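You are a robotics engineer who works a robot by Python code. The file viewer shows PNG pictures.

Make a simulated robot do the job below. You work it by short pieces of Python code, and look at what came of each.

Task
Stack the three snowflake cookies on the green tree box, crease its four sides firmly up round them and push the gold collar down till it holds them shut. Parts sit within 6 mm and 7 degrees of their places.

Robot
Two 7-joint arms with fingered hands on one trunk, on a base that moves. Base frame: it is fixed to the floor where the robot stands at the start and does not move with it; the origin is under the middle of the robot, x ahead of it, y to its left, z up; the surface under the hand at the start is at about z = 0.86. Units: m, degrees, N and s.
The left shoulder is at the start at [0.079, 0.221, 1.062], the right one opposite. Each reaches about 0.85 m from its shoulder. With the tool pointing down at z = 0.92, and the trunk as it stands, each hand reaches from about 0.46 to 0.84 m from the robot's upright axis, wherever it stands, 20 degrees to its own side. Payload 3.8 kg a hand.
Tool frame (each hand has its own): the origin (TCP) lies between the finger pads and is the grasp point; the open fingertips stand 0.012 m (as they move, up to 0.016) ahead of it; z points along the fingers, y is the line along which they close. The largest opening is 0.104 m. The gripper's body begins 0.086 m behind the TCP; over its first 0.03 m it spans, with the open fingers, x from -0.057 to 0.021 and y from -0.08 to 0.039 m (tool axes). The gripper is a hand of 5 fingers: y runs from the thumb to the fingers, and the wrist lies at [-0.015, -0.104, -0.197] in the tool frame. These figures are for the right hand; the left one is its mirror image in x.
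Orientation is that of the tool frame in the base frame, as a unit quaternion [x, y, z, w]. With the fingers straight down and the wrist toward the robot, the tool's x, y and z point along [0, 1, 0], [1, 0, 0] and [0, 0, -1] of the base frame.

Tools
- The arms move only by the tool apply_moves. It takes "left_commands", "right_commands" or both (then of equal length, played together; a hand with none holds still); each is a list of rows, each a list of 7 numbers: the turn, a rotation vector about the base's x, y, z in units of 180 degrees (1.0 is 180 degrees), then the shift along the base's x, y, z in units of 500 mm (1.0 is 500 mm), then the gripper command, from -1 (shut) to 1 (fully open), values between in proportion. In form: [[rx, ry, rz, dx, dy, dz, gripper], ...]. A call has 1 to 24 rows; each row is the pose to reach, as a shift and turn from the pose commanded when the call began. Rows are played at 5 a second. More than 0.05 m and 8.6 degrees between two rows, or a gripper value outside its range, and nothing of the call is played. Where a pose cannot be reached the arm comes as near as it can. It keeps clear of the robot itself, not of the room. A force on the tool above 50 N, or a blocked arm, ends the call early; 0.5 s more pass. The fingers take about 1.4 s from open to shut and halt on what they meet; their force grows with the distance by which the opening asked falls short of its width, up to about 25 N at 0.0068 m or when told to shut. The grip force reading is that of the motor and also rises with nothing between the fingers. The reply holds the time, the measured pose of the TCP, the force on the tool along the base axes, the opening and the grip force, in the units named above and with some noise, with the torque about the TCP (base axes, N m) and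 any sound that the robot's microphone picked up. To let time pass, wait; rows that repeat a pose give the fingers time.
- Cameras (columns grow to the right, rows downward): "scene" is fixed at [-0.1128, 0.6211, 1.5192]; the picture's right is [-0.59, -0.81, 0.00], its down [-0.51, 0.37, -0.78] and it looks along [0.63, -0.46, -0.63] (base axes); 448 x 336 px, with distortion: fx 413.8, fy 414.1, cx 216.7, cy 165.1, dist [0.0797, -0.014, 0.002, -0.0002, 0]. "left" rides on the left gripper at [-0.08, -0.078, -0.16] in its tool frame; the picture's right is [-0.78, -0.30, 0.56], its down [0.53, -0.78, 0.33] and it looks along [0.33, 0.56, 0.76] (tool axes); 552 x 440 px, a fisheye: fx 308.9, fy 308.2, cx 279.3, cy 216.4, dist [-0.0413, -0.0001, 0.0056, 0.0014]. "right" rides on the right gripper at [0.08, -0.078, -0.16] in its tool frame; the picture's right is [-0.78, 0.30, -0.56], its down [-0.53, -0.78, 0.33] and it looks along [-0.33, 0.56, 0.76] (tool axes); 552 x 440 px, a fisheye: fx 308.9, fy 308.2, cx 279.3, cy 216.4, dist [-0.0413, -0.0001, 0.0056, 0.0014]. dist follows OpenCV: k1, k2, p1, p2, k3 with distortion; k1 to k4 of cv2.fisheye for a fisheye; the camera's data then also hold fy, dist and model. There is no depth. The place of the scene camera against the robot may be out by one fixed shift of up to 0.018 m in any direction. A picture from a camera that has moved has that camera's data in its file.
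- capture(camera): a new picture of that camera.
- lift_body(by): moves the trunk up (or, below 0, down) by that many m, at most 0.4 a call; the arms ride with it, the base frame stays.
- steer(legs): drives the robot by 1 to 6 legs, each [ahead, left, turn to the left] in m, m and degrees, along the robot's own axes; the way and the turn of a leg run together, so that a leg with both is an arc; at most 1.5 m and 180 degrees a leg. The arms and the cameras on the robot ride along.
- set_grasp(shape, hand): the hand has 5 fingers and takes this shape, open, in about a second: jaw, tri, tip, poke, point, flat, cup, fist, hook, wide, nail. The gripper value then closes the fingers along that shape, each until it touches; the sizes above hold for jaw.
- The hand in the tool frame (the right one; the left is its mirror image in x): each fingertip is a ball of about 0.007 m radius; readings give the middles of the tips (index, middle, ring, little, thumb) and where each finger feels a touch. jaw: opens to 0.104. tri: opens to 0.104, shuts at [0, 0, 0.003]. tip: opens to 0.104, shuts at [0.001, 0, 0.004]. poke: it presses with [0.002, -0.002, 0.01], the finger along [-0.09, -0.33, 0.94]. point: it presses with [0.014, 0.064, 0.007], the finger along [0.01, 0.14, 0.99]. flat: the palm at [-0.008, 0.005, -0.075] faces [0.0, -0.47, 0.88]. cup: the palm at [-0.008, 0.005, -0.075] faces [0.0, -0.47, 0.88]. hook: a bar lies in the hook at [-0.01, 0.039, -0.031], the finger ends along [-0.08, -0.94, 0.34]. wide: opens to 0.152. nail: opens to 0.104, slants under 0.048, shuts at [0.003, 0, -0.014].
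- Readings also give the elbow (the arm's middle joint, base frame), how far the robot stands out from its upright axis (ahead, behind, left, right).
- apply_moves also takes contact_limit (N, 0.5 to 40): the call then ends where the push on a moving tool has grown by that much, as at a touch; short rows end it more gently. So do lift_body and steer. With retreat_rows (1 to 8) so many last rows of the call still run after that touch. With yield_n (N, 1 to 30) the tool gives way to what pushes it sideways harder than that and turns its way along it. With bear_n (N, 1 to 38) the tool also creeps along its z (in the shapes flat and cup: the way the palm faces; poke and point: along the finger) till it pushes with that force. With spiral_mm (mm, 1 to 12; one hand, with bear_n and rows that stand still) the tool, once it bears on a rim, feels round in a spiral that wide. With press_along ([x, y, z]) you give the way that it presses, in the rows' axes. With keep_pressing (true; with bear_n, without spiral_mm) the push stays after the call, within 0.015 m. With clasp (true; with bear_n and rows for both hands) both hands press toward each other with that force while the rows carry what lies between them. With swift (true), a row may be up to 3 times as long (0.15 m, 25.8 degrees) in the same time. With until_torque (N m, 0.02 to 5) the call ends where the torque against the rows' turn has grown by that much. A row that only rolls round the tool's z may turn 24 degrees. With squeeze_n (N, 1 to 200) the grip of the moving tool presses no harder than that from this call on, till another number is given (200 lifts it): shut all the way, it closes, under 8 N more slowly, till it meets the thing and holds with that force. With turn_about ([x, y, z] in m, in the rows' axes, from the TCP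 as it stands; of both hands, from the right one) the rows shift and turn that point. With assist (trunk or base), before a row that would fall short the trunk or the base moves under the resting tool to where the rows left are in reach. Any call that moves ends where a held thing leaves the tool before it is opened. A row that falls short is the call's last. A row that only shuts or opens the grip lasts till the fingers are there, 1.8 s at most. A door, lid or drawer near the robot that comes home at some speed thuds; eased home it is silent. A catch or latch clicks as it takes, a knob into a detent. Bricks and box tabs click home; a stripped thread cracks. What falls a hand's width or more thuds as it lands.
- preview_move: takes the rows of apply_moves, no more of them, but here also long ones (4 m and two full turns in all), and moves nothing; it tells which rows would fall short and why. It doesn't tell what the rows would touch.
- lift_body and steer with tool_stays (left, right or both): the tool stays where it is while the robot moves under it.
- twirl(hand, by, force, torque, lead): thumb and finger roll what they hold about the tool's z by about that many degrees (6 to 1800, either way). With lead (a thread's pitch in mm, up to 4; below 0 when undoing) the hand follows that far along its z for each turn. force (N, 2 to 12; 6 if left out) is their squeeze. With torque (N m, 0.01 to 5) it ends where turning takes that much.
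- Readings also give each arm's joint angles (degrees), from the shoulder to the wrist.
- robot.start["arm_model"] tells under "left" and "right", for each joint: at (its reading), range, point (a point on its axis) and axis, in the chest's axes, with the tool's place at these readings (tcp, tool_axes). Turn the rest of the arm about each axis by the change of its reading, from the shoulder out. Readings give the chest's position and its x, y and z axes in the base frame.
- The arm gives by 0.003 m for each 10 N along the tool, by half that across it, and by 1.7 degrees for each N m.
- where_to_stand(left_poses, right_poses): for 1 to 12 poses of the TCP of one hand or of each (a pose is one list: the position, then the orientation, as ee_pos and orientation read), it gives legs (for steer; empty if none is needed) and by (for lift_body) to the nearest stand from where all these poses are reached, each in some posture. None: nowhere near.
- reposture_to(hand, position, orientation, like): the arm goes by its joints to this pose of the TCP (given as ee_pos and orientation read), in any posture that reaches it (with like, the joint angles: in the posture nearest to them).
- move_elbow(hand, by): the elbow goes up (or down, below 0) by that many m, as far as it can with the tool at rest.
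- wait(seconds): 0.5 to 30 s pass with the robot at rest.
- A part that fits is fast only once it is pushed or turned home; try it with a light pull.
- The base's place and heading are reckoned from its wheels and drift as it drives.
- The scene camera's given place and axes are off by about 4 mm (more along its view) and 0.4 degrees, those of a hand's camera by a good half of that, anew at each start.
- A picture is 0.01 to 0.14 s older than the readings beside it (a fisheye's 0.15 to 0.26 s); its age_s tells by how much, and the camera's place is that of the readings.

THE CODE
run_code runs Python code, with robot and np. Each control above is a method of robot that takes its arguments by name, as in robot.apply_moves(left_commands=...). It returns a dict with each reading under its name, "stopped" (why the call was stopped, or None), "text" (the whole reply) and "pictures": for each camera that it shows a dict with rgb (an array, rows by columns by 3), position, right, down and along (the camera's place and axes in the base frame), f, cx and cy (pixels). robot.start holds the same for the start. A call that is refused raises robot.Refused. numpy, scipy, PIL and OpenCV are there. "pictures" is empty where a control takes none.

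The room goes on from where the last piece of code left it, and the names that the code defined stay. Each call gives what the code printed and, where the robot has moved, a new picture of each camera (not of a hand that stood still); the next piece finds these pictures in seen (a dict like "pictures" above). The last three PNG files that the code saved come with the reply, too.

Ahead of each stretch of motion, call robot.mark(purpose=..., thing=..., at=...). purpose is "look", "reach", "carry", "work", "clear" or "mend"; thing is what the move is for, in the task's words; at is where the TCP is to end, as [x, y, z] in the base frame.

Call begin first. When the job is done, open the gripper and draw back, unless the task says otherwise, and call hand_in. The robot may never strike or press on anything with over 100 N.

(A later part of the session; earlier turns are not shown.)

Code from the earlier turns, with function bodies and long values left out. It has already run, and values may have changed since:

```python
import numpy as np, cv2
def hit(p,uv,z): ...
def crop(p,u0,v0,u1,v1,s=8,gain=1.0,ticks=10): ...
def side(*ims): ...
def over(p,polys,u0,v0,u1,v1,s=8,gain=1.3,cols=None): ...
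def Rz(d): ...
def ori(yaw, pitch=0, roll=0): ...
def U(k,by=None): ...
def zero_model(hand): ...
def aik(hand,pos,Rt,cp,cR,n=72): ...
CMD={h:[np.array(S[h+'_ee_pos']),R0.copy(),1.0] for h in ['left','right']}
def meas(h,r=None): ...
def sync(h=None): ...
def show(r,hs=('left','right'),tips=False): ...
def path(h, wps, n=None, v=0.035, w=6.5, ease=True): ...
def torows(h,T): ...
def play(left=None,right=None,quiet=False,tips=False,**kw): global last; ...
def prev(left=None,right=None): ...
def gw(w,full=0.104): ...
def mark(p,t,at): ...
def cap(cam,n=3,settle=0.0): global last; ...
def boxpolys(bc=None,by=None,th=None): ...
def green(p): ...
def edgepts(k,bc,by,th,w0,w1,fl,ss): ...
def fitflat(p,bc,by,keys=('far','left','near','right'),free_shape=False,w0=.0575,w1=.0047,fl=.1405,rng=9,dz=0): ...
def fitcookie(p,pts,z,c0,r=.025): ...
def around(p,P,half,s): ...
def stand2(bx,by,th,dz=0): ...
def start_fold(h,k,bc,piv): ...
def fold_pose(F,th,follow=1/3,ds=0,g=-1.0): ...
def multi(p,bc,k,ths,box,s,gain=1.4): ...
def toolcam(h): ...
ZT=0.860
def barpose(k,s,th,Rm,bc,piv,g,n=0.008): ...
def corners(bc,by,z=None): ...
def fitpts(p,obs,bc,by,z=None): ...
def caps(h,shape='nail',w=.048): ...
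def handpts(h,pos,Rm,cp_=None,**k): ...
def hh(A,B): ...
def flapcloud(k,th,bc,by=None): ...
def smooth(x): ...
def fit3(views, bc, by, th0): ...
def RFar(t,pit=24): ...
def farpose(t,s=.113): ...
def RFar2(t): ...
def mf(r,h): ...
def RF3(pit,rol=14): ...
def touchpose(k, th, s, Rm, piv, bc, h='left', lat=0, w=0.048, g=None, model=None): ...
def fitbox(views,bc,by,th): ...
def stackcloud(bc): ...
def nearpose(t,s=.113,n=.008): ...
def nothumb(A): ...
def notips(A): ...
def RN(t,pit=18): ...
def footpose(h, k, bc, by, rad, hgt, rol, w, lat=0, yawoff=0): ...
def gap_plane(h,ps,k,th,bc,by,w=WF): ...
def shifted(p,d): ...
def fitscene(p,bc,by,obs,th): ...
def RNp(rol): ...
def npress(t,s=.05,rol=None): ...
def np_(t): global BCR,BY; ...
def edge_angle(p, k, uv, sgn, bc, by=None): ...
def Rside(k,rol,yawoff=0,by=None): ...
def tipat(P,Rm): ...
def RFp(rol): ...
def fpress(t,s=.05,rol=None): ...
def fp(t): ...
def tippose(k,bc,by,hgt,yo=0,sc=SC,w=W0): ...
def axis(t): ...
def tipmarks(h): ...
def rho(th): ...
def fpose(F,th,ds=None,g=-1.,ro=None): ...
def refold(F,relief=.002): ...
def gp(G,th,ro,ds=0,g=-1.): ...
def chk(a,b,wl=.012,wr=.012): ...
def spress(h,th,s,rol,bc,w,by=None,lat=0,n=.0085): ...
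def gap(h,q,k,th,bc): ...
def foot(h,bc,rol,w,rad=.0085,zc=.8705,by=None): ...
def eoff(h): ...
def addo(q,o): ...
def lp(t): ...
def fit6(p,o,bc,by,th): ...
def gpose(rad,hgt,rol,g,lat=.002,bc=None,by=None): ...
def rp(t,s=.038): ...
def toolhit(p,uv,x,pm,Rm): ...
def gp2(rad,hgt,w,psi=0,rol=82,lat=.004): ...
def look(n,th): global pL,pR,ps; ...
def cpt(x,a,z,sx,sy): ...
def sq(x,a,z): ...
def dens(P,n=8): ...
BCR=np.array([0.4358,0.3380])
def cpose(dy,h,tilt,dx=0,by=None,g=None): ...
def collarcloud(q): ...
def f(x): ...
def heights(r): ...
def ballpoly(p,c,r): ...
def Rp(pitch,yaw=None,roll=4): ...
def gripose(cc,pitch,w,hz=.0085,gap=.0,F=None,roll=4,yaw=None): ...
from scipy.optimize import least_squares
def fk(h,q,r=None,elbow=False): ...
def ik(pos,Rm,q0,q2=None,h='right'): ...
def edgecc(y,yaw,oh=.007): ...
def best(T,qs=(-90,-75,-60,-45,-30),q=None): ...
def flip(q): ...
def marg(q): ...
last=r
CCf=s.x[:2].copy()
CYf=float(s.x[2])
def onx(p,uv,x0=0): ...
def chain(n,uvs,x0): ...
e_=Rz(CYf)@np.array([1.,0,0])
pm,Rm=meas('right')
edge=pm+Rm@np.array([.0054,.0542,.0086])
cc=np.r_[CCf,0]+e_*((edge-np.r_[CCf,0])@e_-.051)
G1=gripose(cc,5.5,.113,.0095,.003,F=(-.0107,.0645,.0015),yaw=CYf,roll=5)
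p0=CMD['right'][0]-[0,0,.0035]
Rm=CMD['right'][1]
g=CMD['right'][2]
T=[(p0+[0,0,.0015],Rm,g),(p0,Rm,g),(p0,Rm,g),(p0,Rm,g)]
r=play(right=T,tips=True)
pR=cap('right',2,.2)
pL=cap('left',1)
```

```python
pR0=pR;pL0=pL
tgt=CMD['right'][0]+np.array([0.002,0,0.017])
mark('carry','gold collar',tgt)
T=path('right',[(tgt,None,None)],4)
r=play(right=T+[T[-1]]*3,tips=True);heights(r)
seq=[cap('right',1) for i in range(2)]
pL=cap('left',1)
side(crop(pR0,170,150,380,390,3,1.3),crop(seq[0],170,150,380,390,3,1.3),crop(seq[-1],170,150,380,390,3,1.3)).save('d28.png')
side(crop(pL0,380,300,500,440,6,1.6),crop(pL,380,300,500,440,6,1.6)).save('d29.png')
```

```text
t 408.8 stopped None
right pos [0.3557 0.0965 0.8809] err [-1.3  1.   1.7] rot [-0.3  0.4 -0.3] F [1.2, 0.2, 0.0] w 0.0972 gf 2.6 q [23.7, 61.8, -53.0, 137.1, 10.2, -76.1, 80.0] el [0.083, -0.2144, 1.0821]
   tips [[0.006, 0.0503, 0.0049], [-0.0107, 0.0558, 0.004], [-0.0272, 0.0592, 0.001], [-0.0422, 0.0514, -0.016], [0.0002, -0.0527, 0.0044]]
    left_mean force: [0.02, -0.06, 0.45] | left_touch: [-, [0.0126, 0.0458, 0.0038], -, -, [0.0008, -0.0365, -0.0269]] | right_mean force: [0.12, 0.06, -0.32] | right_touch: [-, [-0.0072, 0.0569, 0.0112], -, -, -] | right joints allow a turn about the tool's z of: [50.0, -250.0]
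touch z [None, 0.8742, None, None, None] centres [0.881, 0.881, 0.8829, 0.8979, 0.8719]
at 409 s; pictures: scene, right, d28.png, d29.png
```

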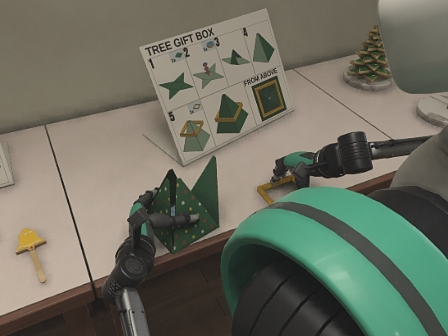

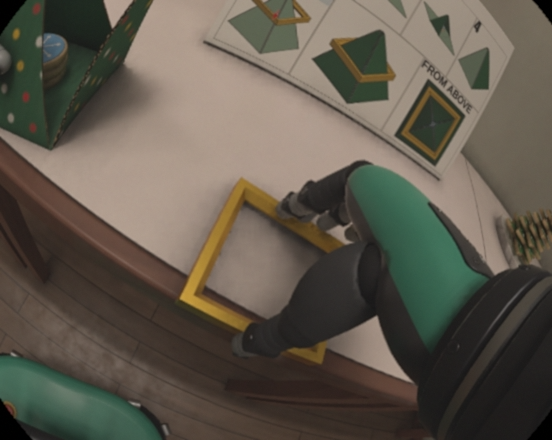

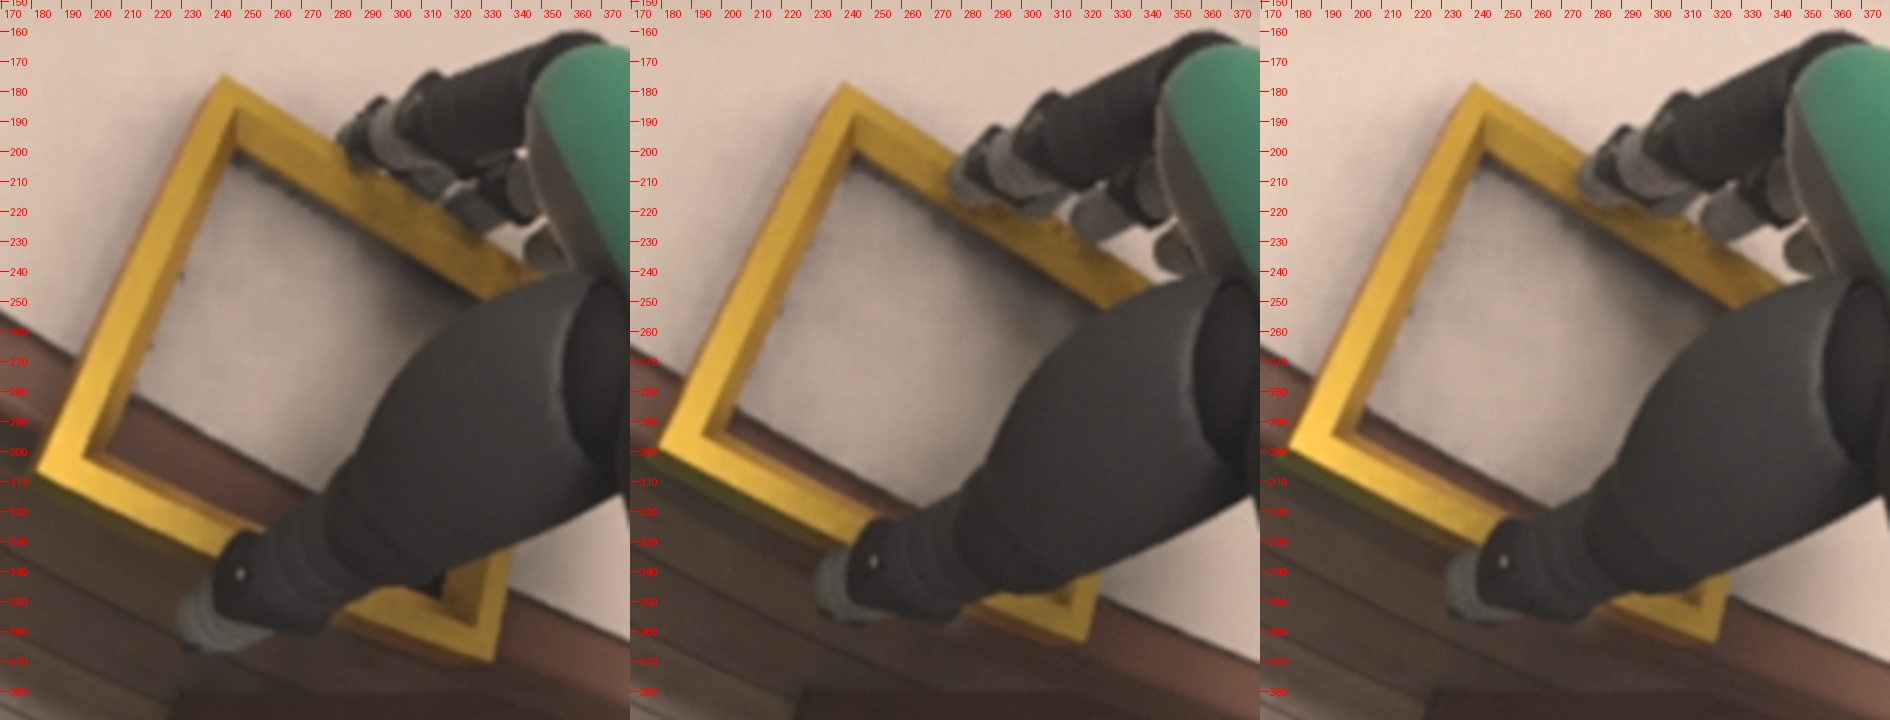

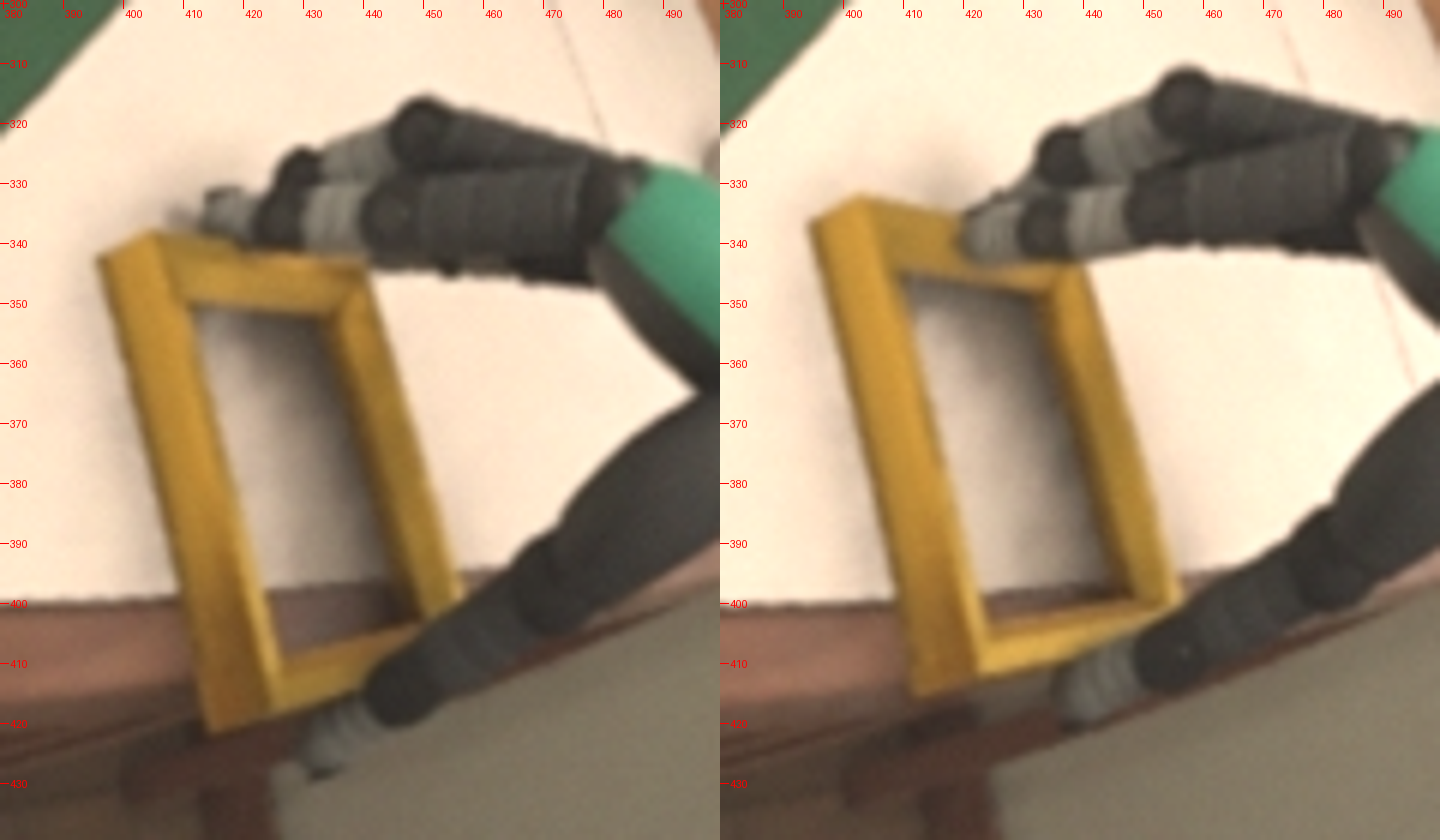

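```python
qn=np.array(last['right_joint angles'])
def iks(T,qinit,qs=(-110,-90,-70,-50,-30,-10,10,30)):
    out=[]
    for q2 in qs:
        q,e=ik(T[0],T[1],qinit,q2)
        if e<.01: out.append((marg(q),np.round(q).astype(int).tolist(),fk('right',q,elbow=True)[2][[3,5]].round(2).tolist()))
    return out
for yaw in (-6,10,25):
  for pit in (90,82):
    print('pick',yaw,pit)
    T=(np.array([.305,.095,.867]),ori(yaw,pit,0));q=qn.copy()
    for pp in np.linspace(10,pit,6): q,e=ik(T[0],ori(yaw,pp,0),q,-40)
    for o in iks(T,q):print('  ',o)
print('box')
for h in (.14,.07):
    T=(np.r_[BCR,ZT+h]+U('near')*.051,ori(6,90,0))
    for o in iks(T,q):print('  ',h,o)
print(last['stands out'])
```

```text
pick -6 90
   (-6, [32, 38, -110, 91, -94, -121, 122], [[0.12, -0.13, 1.0], [0.11, 0.1, 0.76]])
   (5, [17, 40, -90, 91, -104, -110, 123], [[0.06, -0.13, 0.99], [0.11, 0.1, 0.76]])
   (15, [2, 38, -70, 91, -115, -100, 127], [[0.01, -0.13, 0.98], [0.11, 0.1, 0.76]])
   (25, [-12, 32, -50, 91, -128, -90, 133], [[-0.05, -0.11, 0.97], [0.11, 0.1, 0.76]])
   (19, [-24, 19, -30, 91, -145, -80, 144], [[-0.1, -0.06, 0.96], [0.11, 0.1, 0.76]])
   (-6, [-31, -1, -10, 91, -170, -73, 162], [[-0.14, 0.03, 0.97], [0.11, 0.1, 0.76]])
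   (-35, [-31, -23, 10, 91, -199, -74, 183], [[-0.13, 0.13, 0.98], [0.11, 0.1, 0.76]])
   (-56, [-24, -40, 30, 91, -220, -82, 197], [[-0.09, 0.2, 1.0], [0.11, 0.1, 0.76]])
pick -6 82
   (-1, [33, 42, -110, 99, -89, -116, 120], [[0.11, -0.14, 1.01], [0.09, 0.1, 0.79]])
   (9, [17, 44, -90, 99, -99, -106, 121], [[0.06, -0.15, 1.0], [0.09, 0.1, 0.79]])
   (20, [1, 42, -70, 99, -109, -95, 124], [[0.0, -0.15, 0.99], [0.09, 0.1, 0.79]])
   (31, [-15, 35, -50, 99, -121, -84, 129], [[-0.05, -0.12, 0.98], [0.09, 0.1, 0.79]])
   (25, [-28, 21, -30, 99, -139, -72, 139], [[-0.12, -0.07, 0.97], [0.09, 0.1, 0.79]])
   (-5, [-36, -1, -10, 99, -169, -62, 161], [[-0.17, 0.03, 0.98], [0.09, 0.1, 0.79]])
   (-40, [-36, -27, 10, 99, -204, -65, 187], [[-0.15, 0.15, 1.0], [0.09, 0.1, 0.79]])
   (-62, [-28, -46, 30, 99, -226, -75, 202], [[-0.1, 0.22, 1.03], [0.09, 0.1, 0.79]])
pick 10 90
   (4, [33, 46, -110, 92, -102, -111, 134], [[0.11, -0.16, 1.02], [0.11, 0.05, 0.76]])
   (13, [18, 48, -90, 92, -111, -102, 137], [[0.06, -0.16, 1.01], [0.11, 0.05, 0.76]])
   (21, [3, 46, -70, 92, -121, -94, 141], [[0.01, -0.16, 1.0], [0.11, 0.05, 0.76]])
   (25, [-11, 40, -50, 92, -132, -85, 147], [[-0.04, -0.14, 0.99], [0.11, 0.05, 0.76]])
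   (14, [-23, 28, -30, 92, -149, -76, 158], [[-0.09, -0.1, 0.98], [0.11, 0.05, 0.76]])
   (-10, [-30, 9, -10, 92, -174, -71, 176], [[-0.14, -0.02, 0.97], [0.11, 0.05, 0.76]])
   (-39, [-30, -13, 10, 92, -203, -73, 197], [[-0.14, 0.09, 0.97], [0.11, 0.05, 0.76]])
   (-61, [-23, -32, 30, 92, -225, -83, 212], [[-0.1, 0.17, 0.98], [0.11, 0.05, 0.76]])
pick 10 82
   (10, [33, 51, -110, 100, -98, -105, 132], [[0.1, -0.17, 1.04], [0.1, 0.04, 0.79]])
   (19, [17, 52, -90, 100, -106, -96, 134], [[0.06, -0.18, 1.03], [0.1, 0.04, 0.79]])
   (28, [1, 51, -70, 100, -115, -87, 137], [[0.01, -0.18, 1.02], [0.1, 0.04, 0.79]])
   (29, [-14, 45, -50, 100, -126, -78, 143], [[-0.04, -0.16, 1.0], [0.1, 0.04, 0.79]])
   (19, [-27, 32, -30, 100, -142, -68, 153], [[-0.1, -0.12, 0.99], [0.1, 0.04, 0.79]])
   (-7, [-35, 11, -10, 100, -171, -60, 174], [[-0.16, -0.03, 0.98], [0.1, 0.04, 0.79]])
   (-43, [-35, -15, 10, 100, -207, -64, 201], [[-0.16, 0.09, 0.99], [0.1, 0.04, 0.79]])
   (-68, [-27, -36, 30, 100, -232, -76, 217], [[-0.11, 0.18, 1.0], [0.1, 0.04, 0.79]])
pick 25 90
   (11, [35, 51, -110, 90, -110, -104, 148], [[0.11, -0.18, 1.04], [0.13, -0.0, 0.76]])
   (18, [20, 53, -90, 90, -118, -97, 151], [[0.06, -0.18, 1.03], [0.13, -0.0, 0.76]])
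   (16, [5, 51, -70, 90, -127, -90, 156], [[0.02, -0.18, 1.02], [0.13, -0.0, 0.76]])
   (10, [-9, 46, -50, 90, -139, -82, 162], [[-0.02, -0.16, 1.0], [0.13, -0.0, 0.76]])
   (-1, [-21, 35, -30, 90, -154, -76, 173], [[-0.07, -0.13, 0.99], [0.13, -0.0, 0.76]])
   (-18, [-28, 18, -10, 90, -178, -72, 190], [[-0.12, -0.06, 0.97], [0.13, -0.0, 0.76]])
   (-42, [-28, -4, 10, 90, -206, -76, 210], [[-0.13, 0.04, 0.96], [0.13, -0.0, 0.76]])
   (-64, [-21, -23, 30, 90, -228, -87, 224], [[-0.09, 0.13, 0.96], [0.13, -0.0, 0.76]])
pick 25 82
   (19, [35, 57, -110, 98, -107, -96, 146], [[0.1, -0.19, 1.06], [0.12, -0.01, 0.79]])
   (23, [19, 58, -90, 98, -115, -89, 149], [[0.06, -0.2, 1.05], [0.12, -0.01, 0.79]])
   (20, [3, 57, -70, 98, -123, -82, 152], [[0.02, -0.2, 1.04], [0.12, -0.01, 0.79]])
   (14, [-12, 51, -50, 98, -133, -75, 158], [[-0.03, -0.19, 1.03], [0.12, -0.01, 0.79]])
   (4, [-25, 41, -30, 98, -148, -67, 168], [[-0.08, -0.15, 1.01], [0.12, -0.01, 0.79]])
   (-16, [-33, 22, -10, 98, -175, -61, 188], [[-0.13, -0.08, 0.99], [0.12, -0.01, 0.79]])
   (-46, [-33, -4, 10, 98, -210, -66, 213], [[-0.15, 0.04, 0.97], [0.12, -0.01, 0.79]])
   (-71, [-25, -26, 30, 98, -235, -80, 229], [[-0.11, 0.14, 0.97], [0.12, -0.01, 0.79]])
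box
   0.14 (10, [54, 14, -110, 95, -79, -105, 105], [[0.22, -0.0, 1.03], [0.19, 0.3, 0.9]])
   0.14 (27, [35, 17, -90, 95, -96, -88, 104], [[0.15, -0.02, 0.98], [0.19, 0.3, 0.9]])
   0.14 (37, [17, 14, -70, 95, -114, -73, 108], [[0.08, -0.01, 0.94], [0.19, 0.3, 0.9]])
   0.14 (26, [-1, 3, -50, 95, -138, -57, 120], [[-0.01, 0.04, 0.93], [0.19, 0.3, 0.9]])
   0.14 (-16, [-18, -17, -30, 95, -180, -49, 148], [[-0.08, 0.13, 0.96], [0.19, 0.3, 0.9]])
   0.14 (-66, [-31, -48, -10, 95, -230, -61, 180], [[-0.1, 0.24, 1.05], [0.19, 0.3, 0.9]])
   0.14 (-92, [-31, -71, 10, 95, -256, -81, 190], [[-0.04, 0.3, 1.13], [0.19, 0.3, 0.9]])
   0.14 (-100, [-18, -80, 30, 95, -264, -89, 192], [[-0.01, 0.31, 1.15], [0.19, 0.3, 0.9]])
   0.07 (10, [46, 9, -110, 79, -82, -105, 114], [[0.19, 0.02, 1.0], [0.19, 0.3, 0.83]])
   0.07 (24, [31, 12, -90, 79, -100, -91, 114], [[0.13, 0.0, 0.96], [0.19, 0.3, 0.83]])
   0.07 (32, [15, 9, -70, 79, -119, -78, 119], [[0.07, 0.01, 0.94], [0.19, 0.3, 0.83]])
   0.07 (22, [1, 1, -50, 79, -142, -67, 129], [[0.0, 0.05, 0.93], [0.19, 0.3, 0.83]])
   0.07 (-9, [-11, -14, -30, 79, -173, -60, 147], [[-0.05, 0.11, 0.95], [0.19, 0.3, 0.83]])
   0.07 (-44, [-19, -33, -10, 79, -208, -64, 168], [[-0.07, 0.19, 0.99], [0.19, 0.3, 0.83]])
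   0.07 (-70, [-19, -51, 10, 79, -234, -74, 181], [[-0.06, 0.25, 1.04], [0.19, 0.3, 0.83]])
   0.07 (-86, [-12, -62, 30, 79, -250, -84, 186], [[-0.03, 0.28, 1.07], [0.19, 0.3, 0.83]])
[0.553, 0.376, 0.403, 0.538]
at 409 s; pictures: none, as the robot has not moved
```

```python
pR=cap('right',3)
side(crop(pR,165,270,225,330,10,1.6),crop(pR,220,165,270,225,10,1.6),crop(pR,290,325,350,385,10,1.8)).save('d30.png')
```

```text
at 409 s; pictures: d30.png
```

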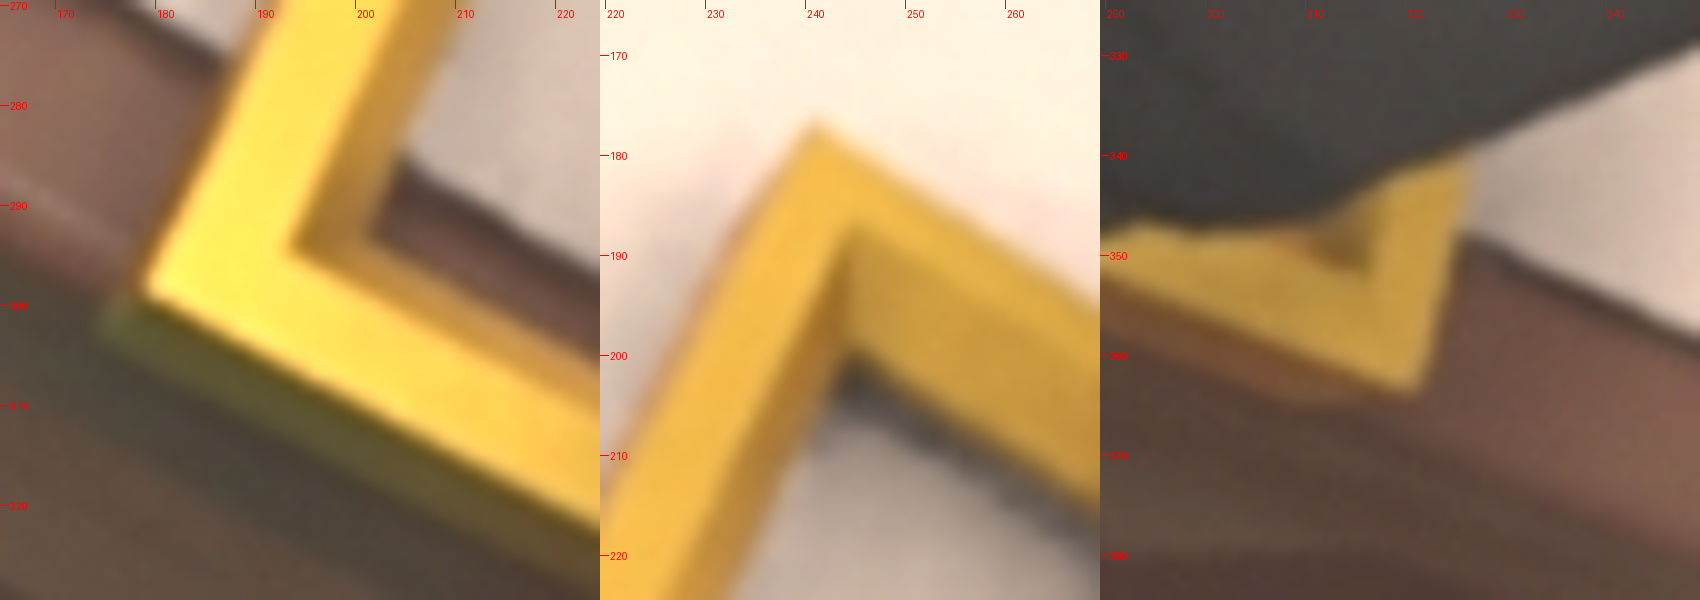

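```python
obs=[('ot',-1,1,(178,298.3)),('ob',-1,1,(173.5,302.5)),('ot',1,1,(240.6,176)),('it',-1,1,(192.7,294.3)),('it',1,1,(244.3,186.3)),('ir',1,1,(244,198.5)),('ot',-1,-1,(320.8,363.7)),('it',-1,-1,(315.6,351.5))]
s=least_squares(f,[.365,.09,-9,0.001]);print(s.x,np.round(s.fun,1))
CCf=s.x[:2].copy();CYf=float(s.x[2]);e_=Rz(CYf)@np.array([1.,0,0]);s_=Rz(CYf)@np.array([0,1.,0])
print('near face mid',np.r_[CCf,0]-e_*.051)
for uv in ((165,293),(175,299),(320,367),(345,379)):print(uv,hit(pR,uv,ZT+s.x[3])[0].round(4),hit(pR,uv,ZT+s.x[3]-.02)[0].round(4))
for uv in ((185,275),(204,283.5),(325,346.5),(345,357)):print('white',uv,hit(pR,uv,ZT+s.x[3])[0].round(4))
yaw=-8
W=[(np.array([.37,.098,.915]),ori(yaw,12,0),None),(np.array([.40,.095,.935]),ori(yaw,35,0),None),(np.array([.37,.095,.935]),ori(yaw,60,0),None),(np.array([.30,.098,.91]),ori(yaw,80,0),None),(np.array([.272,.102,.868]),ori(yaw,90,0),None),(np.array([.304,.098,.867]),ori(yaw,90,0),None)]
T=path('right',W,24)
q=qn.copy()
for t in T[1::2]:
    q,e=ik(t[0],t[1],q,-53);print(np.round(q).astype(int),marg(q),t[0].round(3),'cam',(t[0]+t[1]@[.08,-.078,-.16]).round(2))
print(robot.preview_move(right_commands=torows('right',T))['text'])
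```

```text
[ 0.3645  0.0901 -7.5381  0.0026] [ 0.5 -0.4  0.3 -0.2 -0.7 -0.  -0.4 -0.3 -0.3 -0.3  0.2  0.7  0.1 -0.2  0.3  0.9]
near face mid [0.3139 0.0968 0.    ]
(165, 293) [0.3241 0.1538 0.8626] [0.3301 0.1516 0.8426]
(175, 299) [0.323  0.147  0.8626] [0.3288 0.1441 0.8426]
(320, 367) [0.3073 0.0373 0.8626] [0.3114 0.0219 0.8426]
(345, 379) [0.3014 0.0121 0.8626] [ 0.3048 -0.0061  0.8426]
white (185, 275) [0.3399 0.1456 0.8626]
white (204, 283.5) [0.3395 0.1326 0.8626]
white (325, 346.5) [0.3236 0.035  0.8626]
white (345, 357) [0.319  0.0144 0.8626]
[ 26  59 -53 139   6 -84  78] 5 [0.367 0.098 0.909] cam [0.27 0.19 1.05]
[ 24  56 -53 139  -5 -85  78] 5 [0.379 0.098 0.923] cam [0.27 0.19 1.05]
[ 20  56 -53 139 -17 -82  79] 5 [0.393 0.096 0.932] cam [0.27 0.19 1.04]
[ 15  54 -53 137 -30 -79  82] 7 [0.4   0.095 0.935] cam [0.26 0.2  1.02]
[  9  53 -53 135 -45 -76  86] 9 [0.397 0.095 0.935] cam [0.24 0.2  1.  ]
[  3  51 -53 132 -61 -74  92] 12 [0.387 0.095 0.935] cam [0.23 0.2  0.98]
[ -3  49 -53 129 -76 -74  99] 15 [0.373 0.095 0.935] cam [0.21 0.2  0.95]
[ -8  47 -53 124 -92 -76 106] 20 [0.351 0.095 0.932] cam [0.19 0.2  0.92]
[ -13   43  -53  117 -107  -80  114] 27 [0.319 0.097 0.92 ] cam [0.16 0.2  0.89]
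[ -15   38  -53  106 -120  -87  122] 28 [0.29  0.099 0.898] cam [0.13 0.2  0.84]
[ -14   32  -53   92 -128  -94  129] 21 [0.273 0.102 0.868] cam [0.13 0.2  0.79]
[ -10   32  -53   90 -125  -93  130] 22 [0.304 0.098 0.867] cam [0.16 0.2  0.79]
right hand would fall short: row 20, 21, 22, 23, 24 (row 20: the arm would meet the robot's body; short by 0.021 m and 4.0 degrees; the last pose is in reach with the trunk moved by -0.15 m; with assist the robot looks for a place from which the rows are in reach)
right fingertips at the last pose, as now bent (base frame): [[0.309, 0.103, 0.918], [0.306, 0.087, 0.924], [0.3, 0.07, 0.927], [0.281, 0.058, 0.919], [0.307, 0.098, 0.816]]
at 409 s; pictures: scene
```

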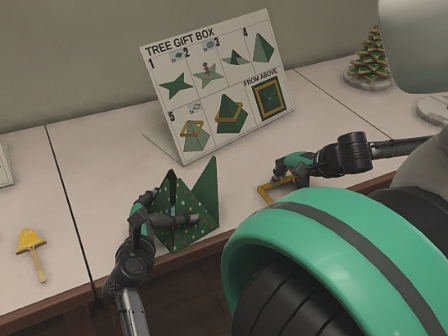

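```python
def pv(W,h='right'):
    t=robot.preview_move(**{h+'_commands':torows(h,[(np.array(p),Rm,CMD[h][2] if g is None else g) for p,Rm,g in W])})['text'].split('\n')[0]
    return t.replace('right hand would fall short: ','').split('; with assist')[0][:200]
def trimx(y):return .3152+(y-.09)*.155
for y in (.095,.05,.0,-.05):
    for yaw in (-8,5,20,35):
        P=np.array([trimx(y)-.011,y,.867]);Rm=ori(yaw,90,0);z=Rm[:,2]
        W=[((.40,y,.935),ori(yaw,35,0),None),((.38,y,.935),ori(yaw,60,0),None),(P+[0,0,.04],ori(yaw,80,0),None),(P-z*.02,Rm,None),(P,Rm,None)]
        print(y,yaw,pv(W))
for yaw in (6,):
    W=[((.40,.1,.935),ori(yaw,35,0),None),((.39,.1,.98),ori(yaw,65,0),None),((.38,.15,1.0),ori(yaw,90,0),None)]+[(np.r_[BCR,ZT+h]+U('near')*r_+U('left')*dy,ori(yaw,90,0),None) for h,r_,dy in ((.16,.051,-.066),(.135,.051,0),(.11,.051,0),(.065,.051,0),(.065,.075,0))]
    print('box',pv(W))
```

```text
0.095 -8 row 3, 4, 5 (row 3: the arm would meet the robot's body; short by 0.005 m and 1.0 degrees; the last pose is in reach with the trunk moved by -0.15 m
0.095 5 row 4, 5 (row 4: the arm would meet the robot's body; short by 0.019 m and 4.0 degrees; the last pose is in reach with the trunk moved by -0.1 m
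0.095 20 every row is in reach
0.095 35 every row is in reach
0.05 -8 row 4, 5 (row 4: the arm would meet the robot's body; short by 0.021 m and 5.0 degrees; the last pose is in reach with the trunk moved by -0.1 m
0.05 5 every row is in reach
0.05 20 every row is in reach
0.05 35 every row is in reach
0.0 -8 every row is in reach
0.0 5 every row is in reach
0.0 20 every row is in reach
0.0 35 every row is in reach
-0.05 -8 every row is in reach
-0.05 5 every row is in reach
-0.05 20 every row is in reach
-0.05 35 every row is in reach
box every row is in reach
at 409 s; pictures: scene
```

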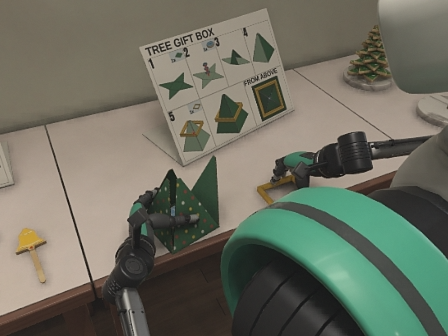

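```python
for y,yaw in ((.08,10),(.08,14),(.07,10),(.07,14),(.06,8),(.06,12),(.05,8)):
    P=np.array([trimx(y)-.012,y,.867]);Rm=ori(yaw,90,0);z=Rm[:,2]
    W=[((.40,y,.935),ori(yaw,35,0),None),((.38,y,.935),ori(yaw,60,0),None),(P+[0,0,.04],ori(yaw,80,0),None),(P-z*.03,Rm,None),(P,Rm,None),(P+[0.005,0,.05],Rm,None),(P+[.045,.02,.12],Rm,None),(np.r_[BCR,ZT+.165]+U('near')*.051+U('left')*-.13,ori(8,90,0),None),(np.r_[BCR,ZT+.165]+U('near')*.051+U('left')*-.066,ori(6,90,0),None)]
    print(y,yaw,pv(W))
```

```text
0.08 10 every row is in reach
0.08 14 every row is in reach
0.07 10 every row is in reach
0.07 14 every row is in reach
0.06 8 every row is in reach
0.06 12 every row is in reach
0.05 8 every row is in reach
at 409 s; pictures: scene
```

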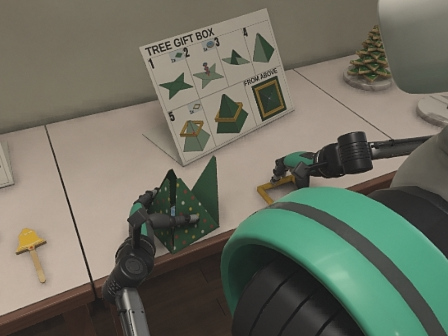

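```python
pm,Rm=meas('right')
G1=gripose(CCf,2.5,.110,.0085,.003,F=(-.0107,.0632,.0024),yaw=CYf,roll=5)
G2=gripose(CCf,2.5,.101,.0065,.0,F=(-.0107,.058,.004),yaw=CYf,roll=5);print(pm,G1[0],G2[0])
T=[(pm+[.002,0,.001],CMD['right'][1],gw(.106,.152)),(np.r_[G1[0][:2],pm[2]],Rp(4,CYf,5),gw(.111,.152)),(G1[0]+[0,0,.004],Rp(3,CYf,5),gw(.111,.152)),(G1[0],G1[1],gw(.109,.152)),(G2[0],G2[1],gw(.105,.152))]+[(G2[0],G2[1],gw(.098,.152))]*3
mark('mend','gold collar',G2[0])
r=play(right=T,tips=True,squeeze_n=5);heights(r)
pR=cap('right',2,.2);pL=cap('left',1)
side(crop(pR,150,140,400,400,3,1.4),crop(pL,380,300,500,440,6,1.6)).save('d31.png')
```

```text
[0.3557 0.0965 0.8809] [0.3626 0.0968 0.8691] [0.3647 0.0964 0.8689]
t 411.2 stopped None
right pos [0.3625 0.0972 0.8714] err [-2.2  0.8  2.5] rot [-0.1  0.6 -0.2] F [0.6, -0.5, 3.4] w 0.0989 gf 4.7 q [25.1, 59.4, -52.4, 133.6, 14.3, -76.6, 78.1] el [0.0863, -0.2052, 1.0732]
   tips [[0.0058, 0.0575, 0.0029], [-0.0115, 0.0574, 0.0043], [-0.0281, 0.0571, 0.0005], [-0.0422, 0.0514, -0.016], [0.0002, -0.0588, 0.0012]]
    left_mean force: [0.0, 0.02, 0.37] | left_touch: [-, [0.0129, 0.046, 0.0043], -, -, -] | right_mean force: [0.22, -0.12, 1.91] | right_touch: [[0.0062, 0.0528, -0.0002], [-0.0108, 0.0504, 0.0032], [-0.0277, 0.0512, 0.0001], -, [-0.0002, -0.0498, -0.0046]] | right joints allow a turn about the tool's z of: [90.0, -250.0]
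touch z [0.8739, 0.869, 0.8707, None, 0.8743] centres [0.871, 0.8681, 0.8705, 0.8855, 0.8682]
at 411 s; pictures: scene, right, d31.png
```

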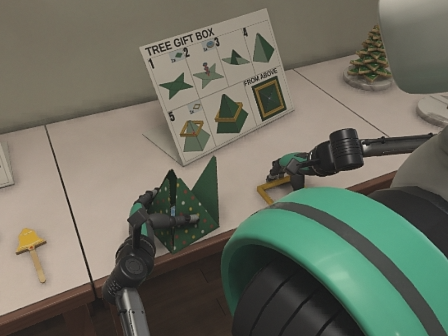

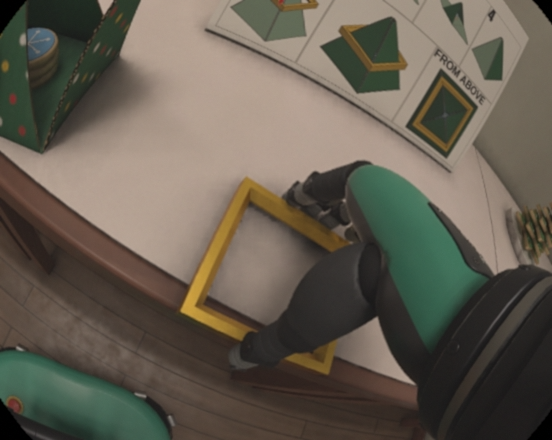

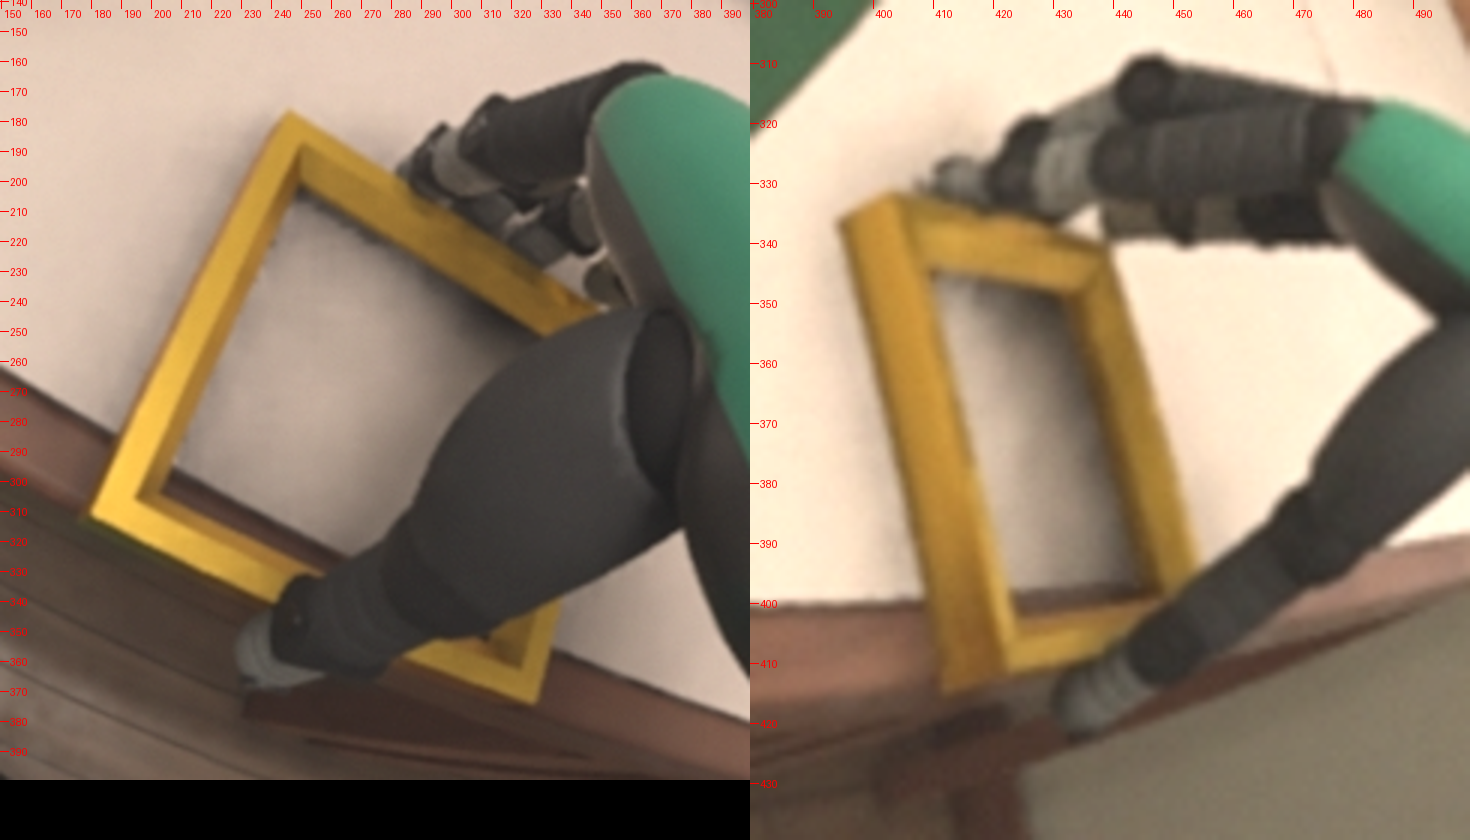

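```python
c0=np.r_[CCf,0];c1=np.array([.3485,.078,0]);dyaw=10-CYf
p0,R0_,g=CMD['right']
T=[]
for u in (.06,.18,.33,.5,.67,.82,.94,1,1,1):
    Ru=Rz(dyaw*u);T.append((c0+(c1-c0)*u+Ru@(p0-c0),Ru@R0_,g))
txt=robot.preview_move(right_commands=torows('right',T))['text'];print(txt)
if 'short' not in txt:
    mark('mend','gold collar',T[-1][0])
    r=play(right=T,tips=True);heights(r)
    pR=cap('right',3,.2);pL=cap('left',2)
    side(over(pR,[dens(sq([c1[0],c1[1],10],.051,.0143),20)],130,140,400,400,3,1.4),crop(pL,380,300,500,440,6,1.6)).save('d32.png')
```

```text
every row is in reach
right fingertips at the last pose, as now bent (base frame): [[0.402, 0.1, 0.869], [0.404, 0.084, 0.867], [0.407, 0.067, 0.87], [0.403, 0.049, 0.884], [0.288, 0.074, 0.867]]
t 413.6 stopped None
right pos [0.3459 0.0854 0.8712] err [-0.9  1.3  2.3] rot [-0.   0.1 -0.4] F [0.0, 0.1, 2.0] w 0.0961 gf 0.9 q [23.1, 72.0, -51.7, 136.0, 22.1, -57.0, 66.0] el [0.0676, -0.2394, 1.1263]
   tips [[0.0065, 0.0569, 0.0036], [-0.0109, 0.0556, 0.0037], [-0.0272, 0.0556, -0.0007], [-0.0422, 0.0514, -0.016], [-0.0013, -0.0588, 0.0026]]
    left_mean force: [0.39, 0.32, 0.25] | left_touch: [-, [0.013, 0.0467, 0.0044], -, -, [0.0006, -0.037, -0.026]] | right_mean force: [0.59, 0.2, 2.14] | right_touch: [[0.0058, 0.0502, 0.0], [-0.011, 0.0504, 0.004], [-0.0272, 0.0494, 0.0006], -, [-0.0001, -0.0512, -0.0046]] | right joints allow a turn about the tool's z of: [110.0, -230.0]
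touch z [0.8738, 0.8683, 0.8703, None, 0.8736] centres [0.8705, 0.8689, 0.8718, 0.8856, 0.8661]
at 414 s; pictures: scene, right, d32.png
```

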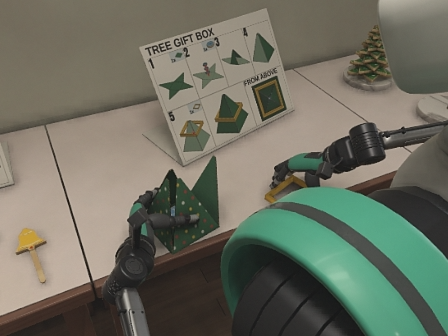

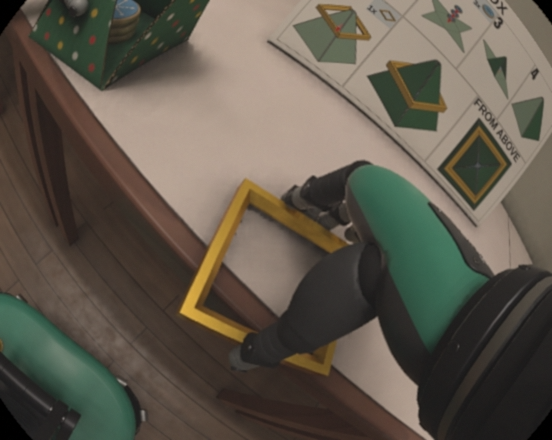

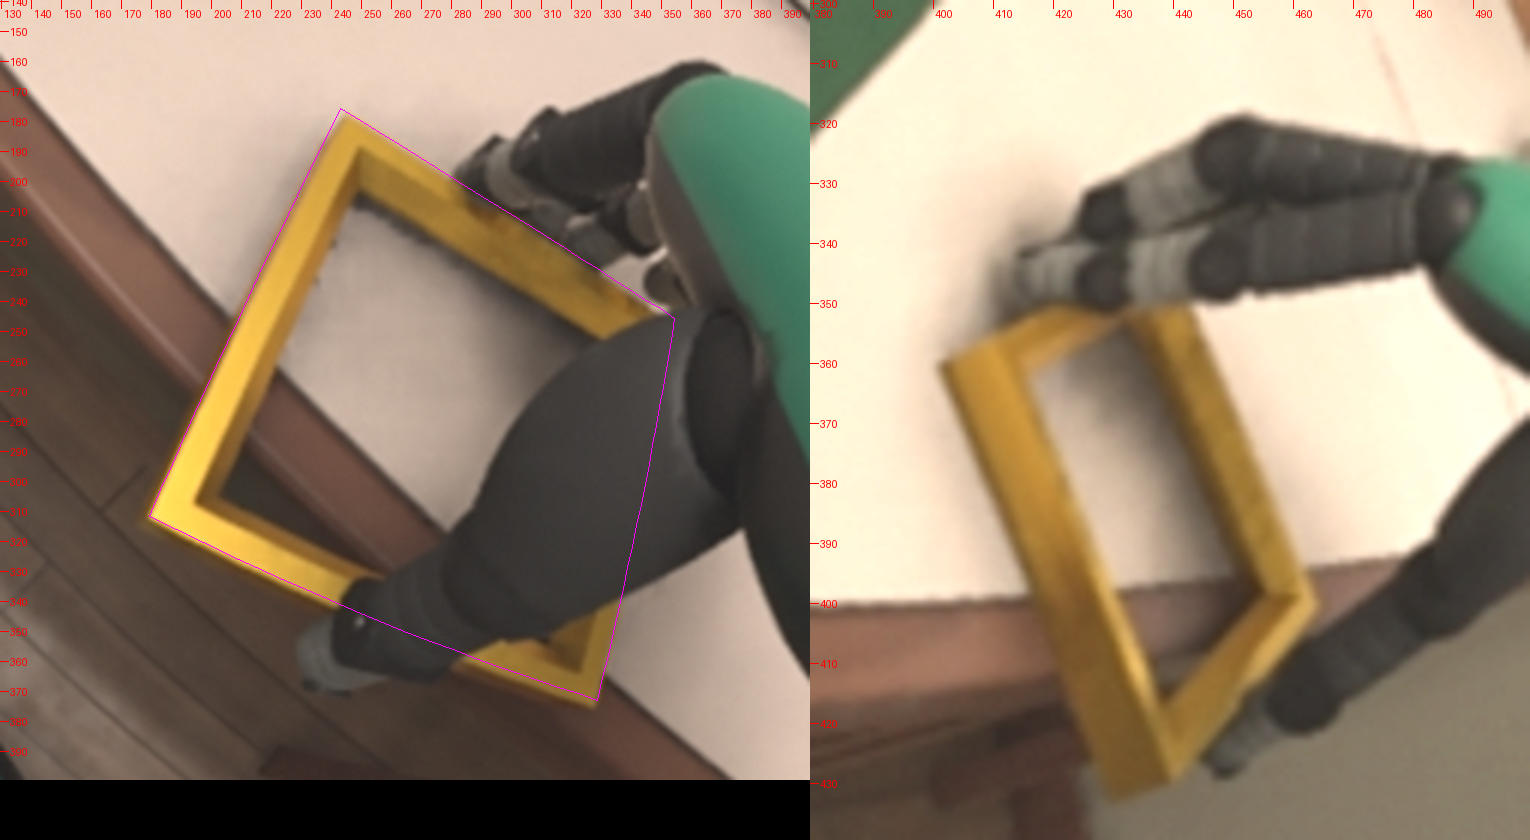

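```python
pm,Rm=meas('right');p0,R0_,g=CMD['right']
T=[(p0+[0,0,.0015],R0_,gw(.106,.152)),(p0+[0,0,.003],R0_,gw(.113,.152)),(p0+[0,0,.005],R0_,gw(.114,.152))]
sv=CMD['right'];CMD['right']=list(T[-1])
T+=path('right',[(p0+[.002,0,.028],Rp(4,10,4),None),(np.array([.375,.08,.93]),ori(10,15,0),None),(np.array([.395,.075,.945]),ori(10,32,0),gw(.106,.152))]);CMD['right']=sv
txt=robot.preview_move(right_commands=torows('right',T))['text'];print(len(T),txt)
if 'short' not in txt:
    mark('reach','gold collar',[.301,.07,.867])
    r=play(right=T,tips=True)
    r=robot.set_grasp(shape='tri',hand='right');last=r;CMD['right'][2]=1.0;show(r,('right',),True)
```

```text
10 every row is in reach
right fingertips at the last pose, as now bent (base frame): [[0.442, 0.09, 0.973], [0.445, 0.073, 0.972], [0.446, 0.057, 0.975], [0.436, 0.039, 0.986], [0.346, 0.066, 0.913]]
t 416.0 stopped None
right pos [0.3936 0.075  0.9476] err [-1.4 -0.   2.6] rot [-0.2  0.7 -0.2] F [-0.3, 0.0, -0.2] w 0.1073 gf 0.0 q [17.3, 77.7, -50.6, 141.5, -18.6, -53.4, 88.8] el [0.0504, -0.2474, 1.1441]
   tips [[0.006, 0.0597, 0.0012], [-0.0109, 0.0597, 0.0021], [-0.027, 0.0613, 0.0007], [-0.043, 0.0582, -0.0196], [-0.0001, -0.0609, 0.0003]]
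    left_touch: [-, [0.0136, 0.0459, 0.0032], -, -, [0.001, -0.0373, -0.026]] | right joints allow a turn about the tool's z of: [120.0, -40.0]
t 416.9 stopped None
right pos [0.3933 0.0749 0.9473] err [-1.7 -0.1  2.3] rot [-0.   0.7 -0.1] F [0.4, 0.5, -0.8] w 0.0978 gf 0.0 q [17.3, 77.7, -50.6, 141.6, -18.4, -53.5, 88.7] el [0.0504, -0.2474, 1.1441]
   tips [[0.0091, 0.0579, 0.0032], [-0.0087, 0.0589, 0.004], [-0.0261, -0.0072, -0.0516], [-0.0374, -0.0089, -0.0569], [-0.0002, -0.0586, 0.0018]]
    left_touch: [-, [0.0133, 0.0457, 0.0038], -, -, -]
at 417 s; pictures: scene, right
```

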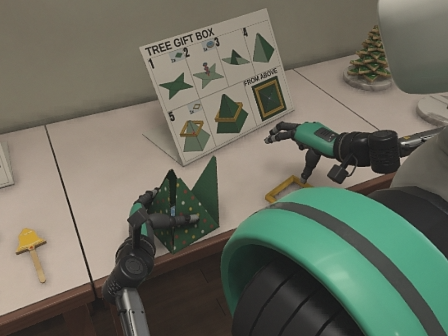

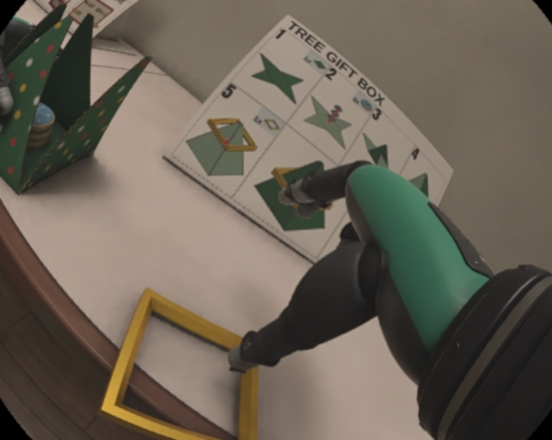

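```python
CCf=np.array([.3475,.078]);CYf=10.
e_=Rz(CYf)@np.array([1.,0,0]);s_=Rz(CYf)@np.array([0,1.,0])
def tricaps(w):
    a=w/2+.007;k=max(0,1-w/.104)
    C=[((0,-a,.003),(0,-a+.008-.022*k,-.013),.0075),((0,-a+.008-.022*k,-.013),(0,-.04,-.046),.0095),((0,-.04,-.046),(-.003,-.015,-.083),.016)]
    for x in (.009,-.009): C+=[((x,a,.003),(x,a+.012*k,-.010),.007),((x,a+.012*k,-.010),(x,a*.55+.028,-.038),.008),((x,a*.55+.028,-.038),(x,.033,-.075),.0095)]
    for x,dz in ((-.026,-.004),(-.040,-.010)):
        C+=[((x,-.007,-.047+dz),(x,.005,-.028+dz),.007),((x,.005,-.028+dz),(x,.028,-.026+dz),.0075),((x,.028,-.026+dz),(x-.002,.036,-.072+dz/2),.009)]
    for x in (.008,-.015,-.042): C+=[((x,.028,-.078),(x*.8-.003,-.025,-.118),.016)]
    C+=[((-.015,-.052,-.128),(-.015,-.104,-.197),.042),((.083,-.084,-.168),(.088,-.092,-.18),.022),((.085,-.088,-.175),(0,-.08,-.17),.012)]
    P=[];Rr=[]
    for a_,b_,r_ in C:
        n=max(2,int(np.linalg.norm(np.subtract(a_,b_))/.004)+1);P.append(np.linspace(a_,b_,n));Rr.append(np.full(n,r_))
    return np.concatenate(P),np.concatenate(Rr)
def tabledist(Q,Rr):
    dx=(trimx(Q[:,1])-Q[:,0])*.988;dz=Q[:,2]-ZT-.001
    d=np.where((dx>0)&(dz>0),np.hypot(dx,dz),np.maximum(dx,dz))-Rr;return round(d.min()*1000)
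CL=np.concatenate([dens(sq([CCf[0],CCf[1],CYf],a,z),30) for a,z in ((.051,.001),(.051,.0135),(.045,.0135))])
PN=np.r_[CCf,ZT+.0075]-e_*(.047+.0035);print(PN)
RL=ori(CYf,90,0)
W=[(np.array([.385,.073,.945]),ori(10,52,0),gw(.06)),(np.array([.335,.070,.935]),ori(10,72,0),gw(.036)),(PN-e_*.016+[0,0,.030],ori(10,86,0),gw(.034)),(PN-e_*.022+[0,0,.002],RL,gw(.034))]
T=path('right',W,14);T=T+[T[-1]]*2
for t in T:
    P,Rr=tricaps((t[2]+1)*.052);Q=t[0]+P@t[1].T
    print(t[0].round(3),'table',tabledist(Q,Rr),'collar',hh((Q,Rr,P),(CL,np.zeros(len(CL)),CL))[0])
txt=robot.preview_move(right_commands=torows('right',T))['text'];print(txt)
pR=cap('right',2);over(pR,[dens(sq([CCf[0],CCf[1],CYf],.051,.0143),20)],80,270,280,440,4,1.4).save('d33.png')
```

```text
[0.2978 0.0692 0.8675]
[0.395 0.075 0.945] table 42 collar 43
[0.394 0.074 0.945] table 42 collar 42
[0.391 0.074 0.945] table 42 collar 43
[0.388 0.073 0.945] table 44 collar 42
[0.384 0.073 0.945] table 46 collar 43
[0.376 0.072 0.944] table 46 collar 45
[0.365 0.072 0.942] table 45 collar 38
[0.351 0.071 0.939] table 43 collar 31
[0.336 0.07  0.935] table 39 collar 26
[0.318 0.069 0.928] table 32 collar 18
[0.297 0.068 0.915] table 26 collar 9
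[0.282 0.067 0.899] table 23 collar 6
[0.277 0.066 0.881] table 24 collar 11
[0.276 0.065 0.869] table 25 collar 17
[0.276 0.065 0.869] table 25 collar 17
[0.276 0.065 0.869] table 25 collar 17
every row is in reach
right fingertips at the last pose, as now bent (base frame): [[0.277, 0.075, 0.93], [0.281, 0.057, 0.929], [0.225, 0.032, 0.864], [0.22, 0.02, 0.863], [0.277, 0.066, 0.812]]
at 419 s; pictures: scene, d33.png
```

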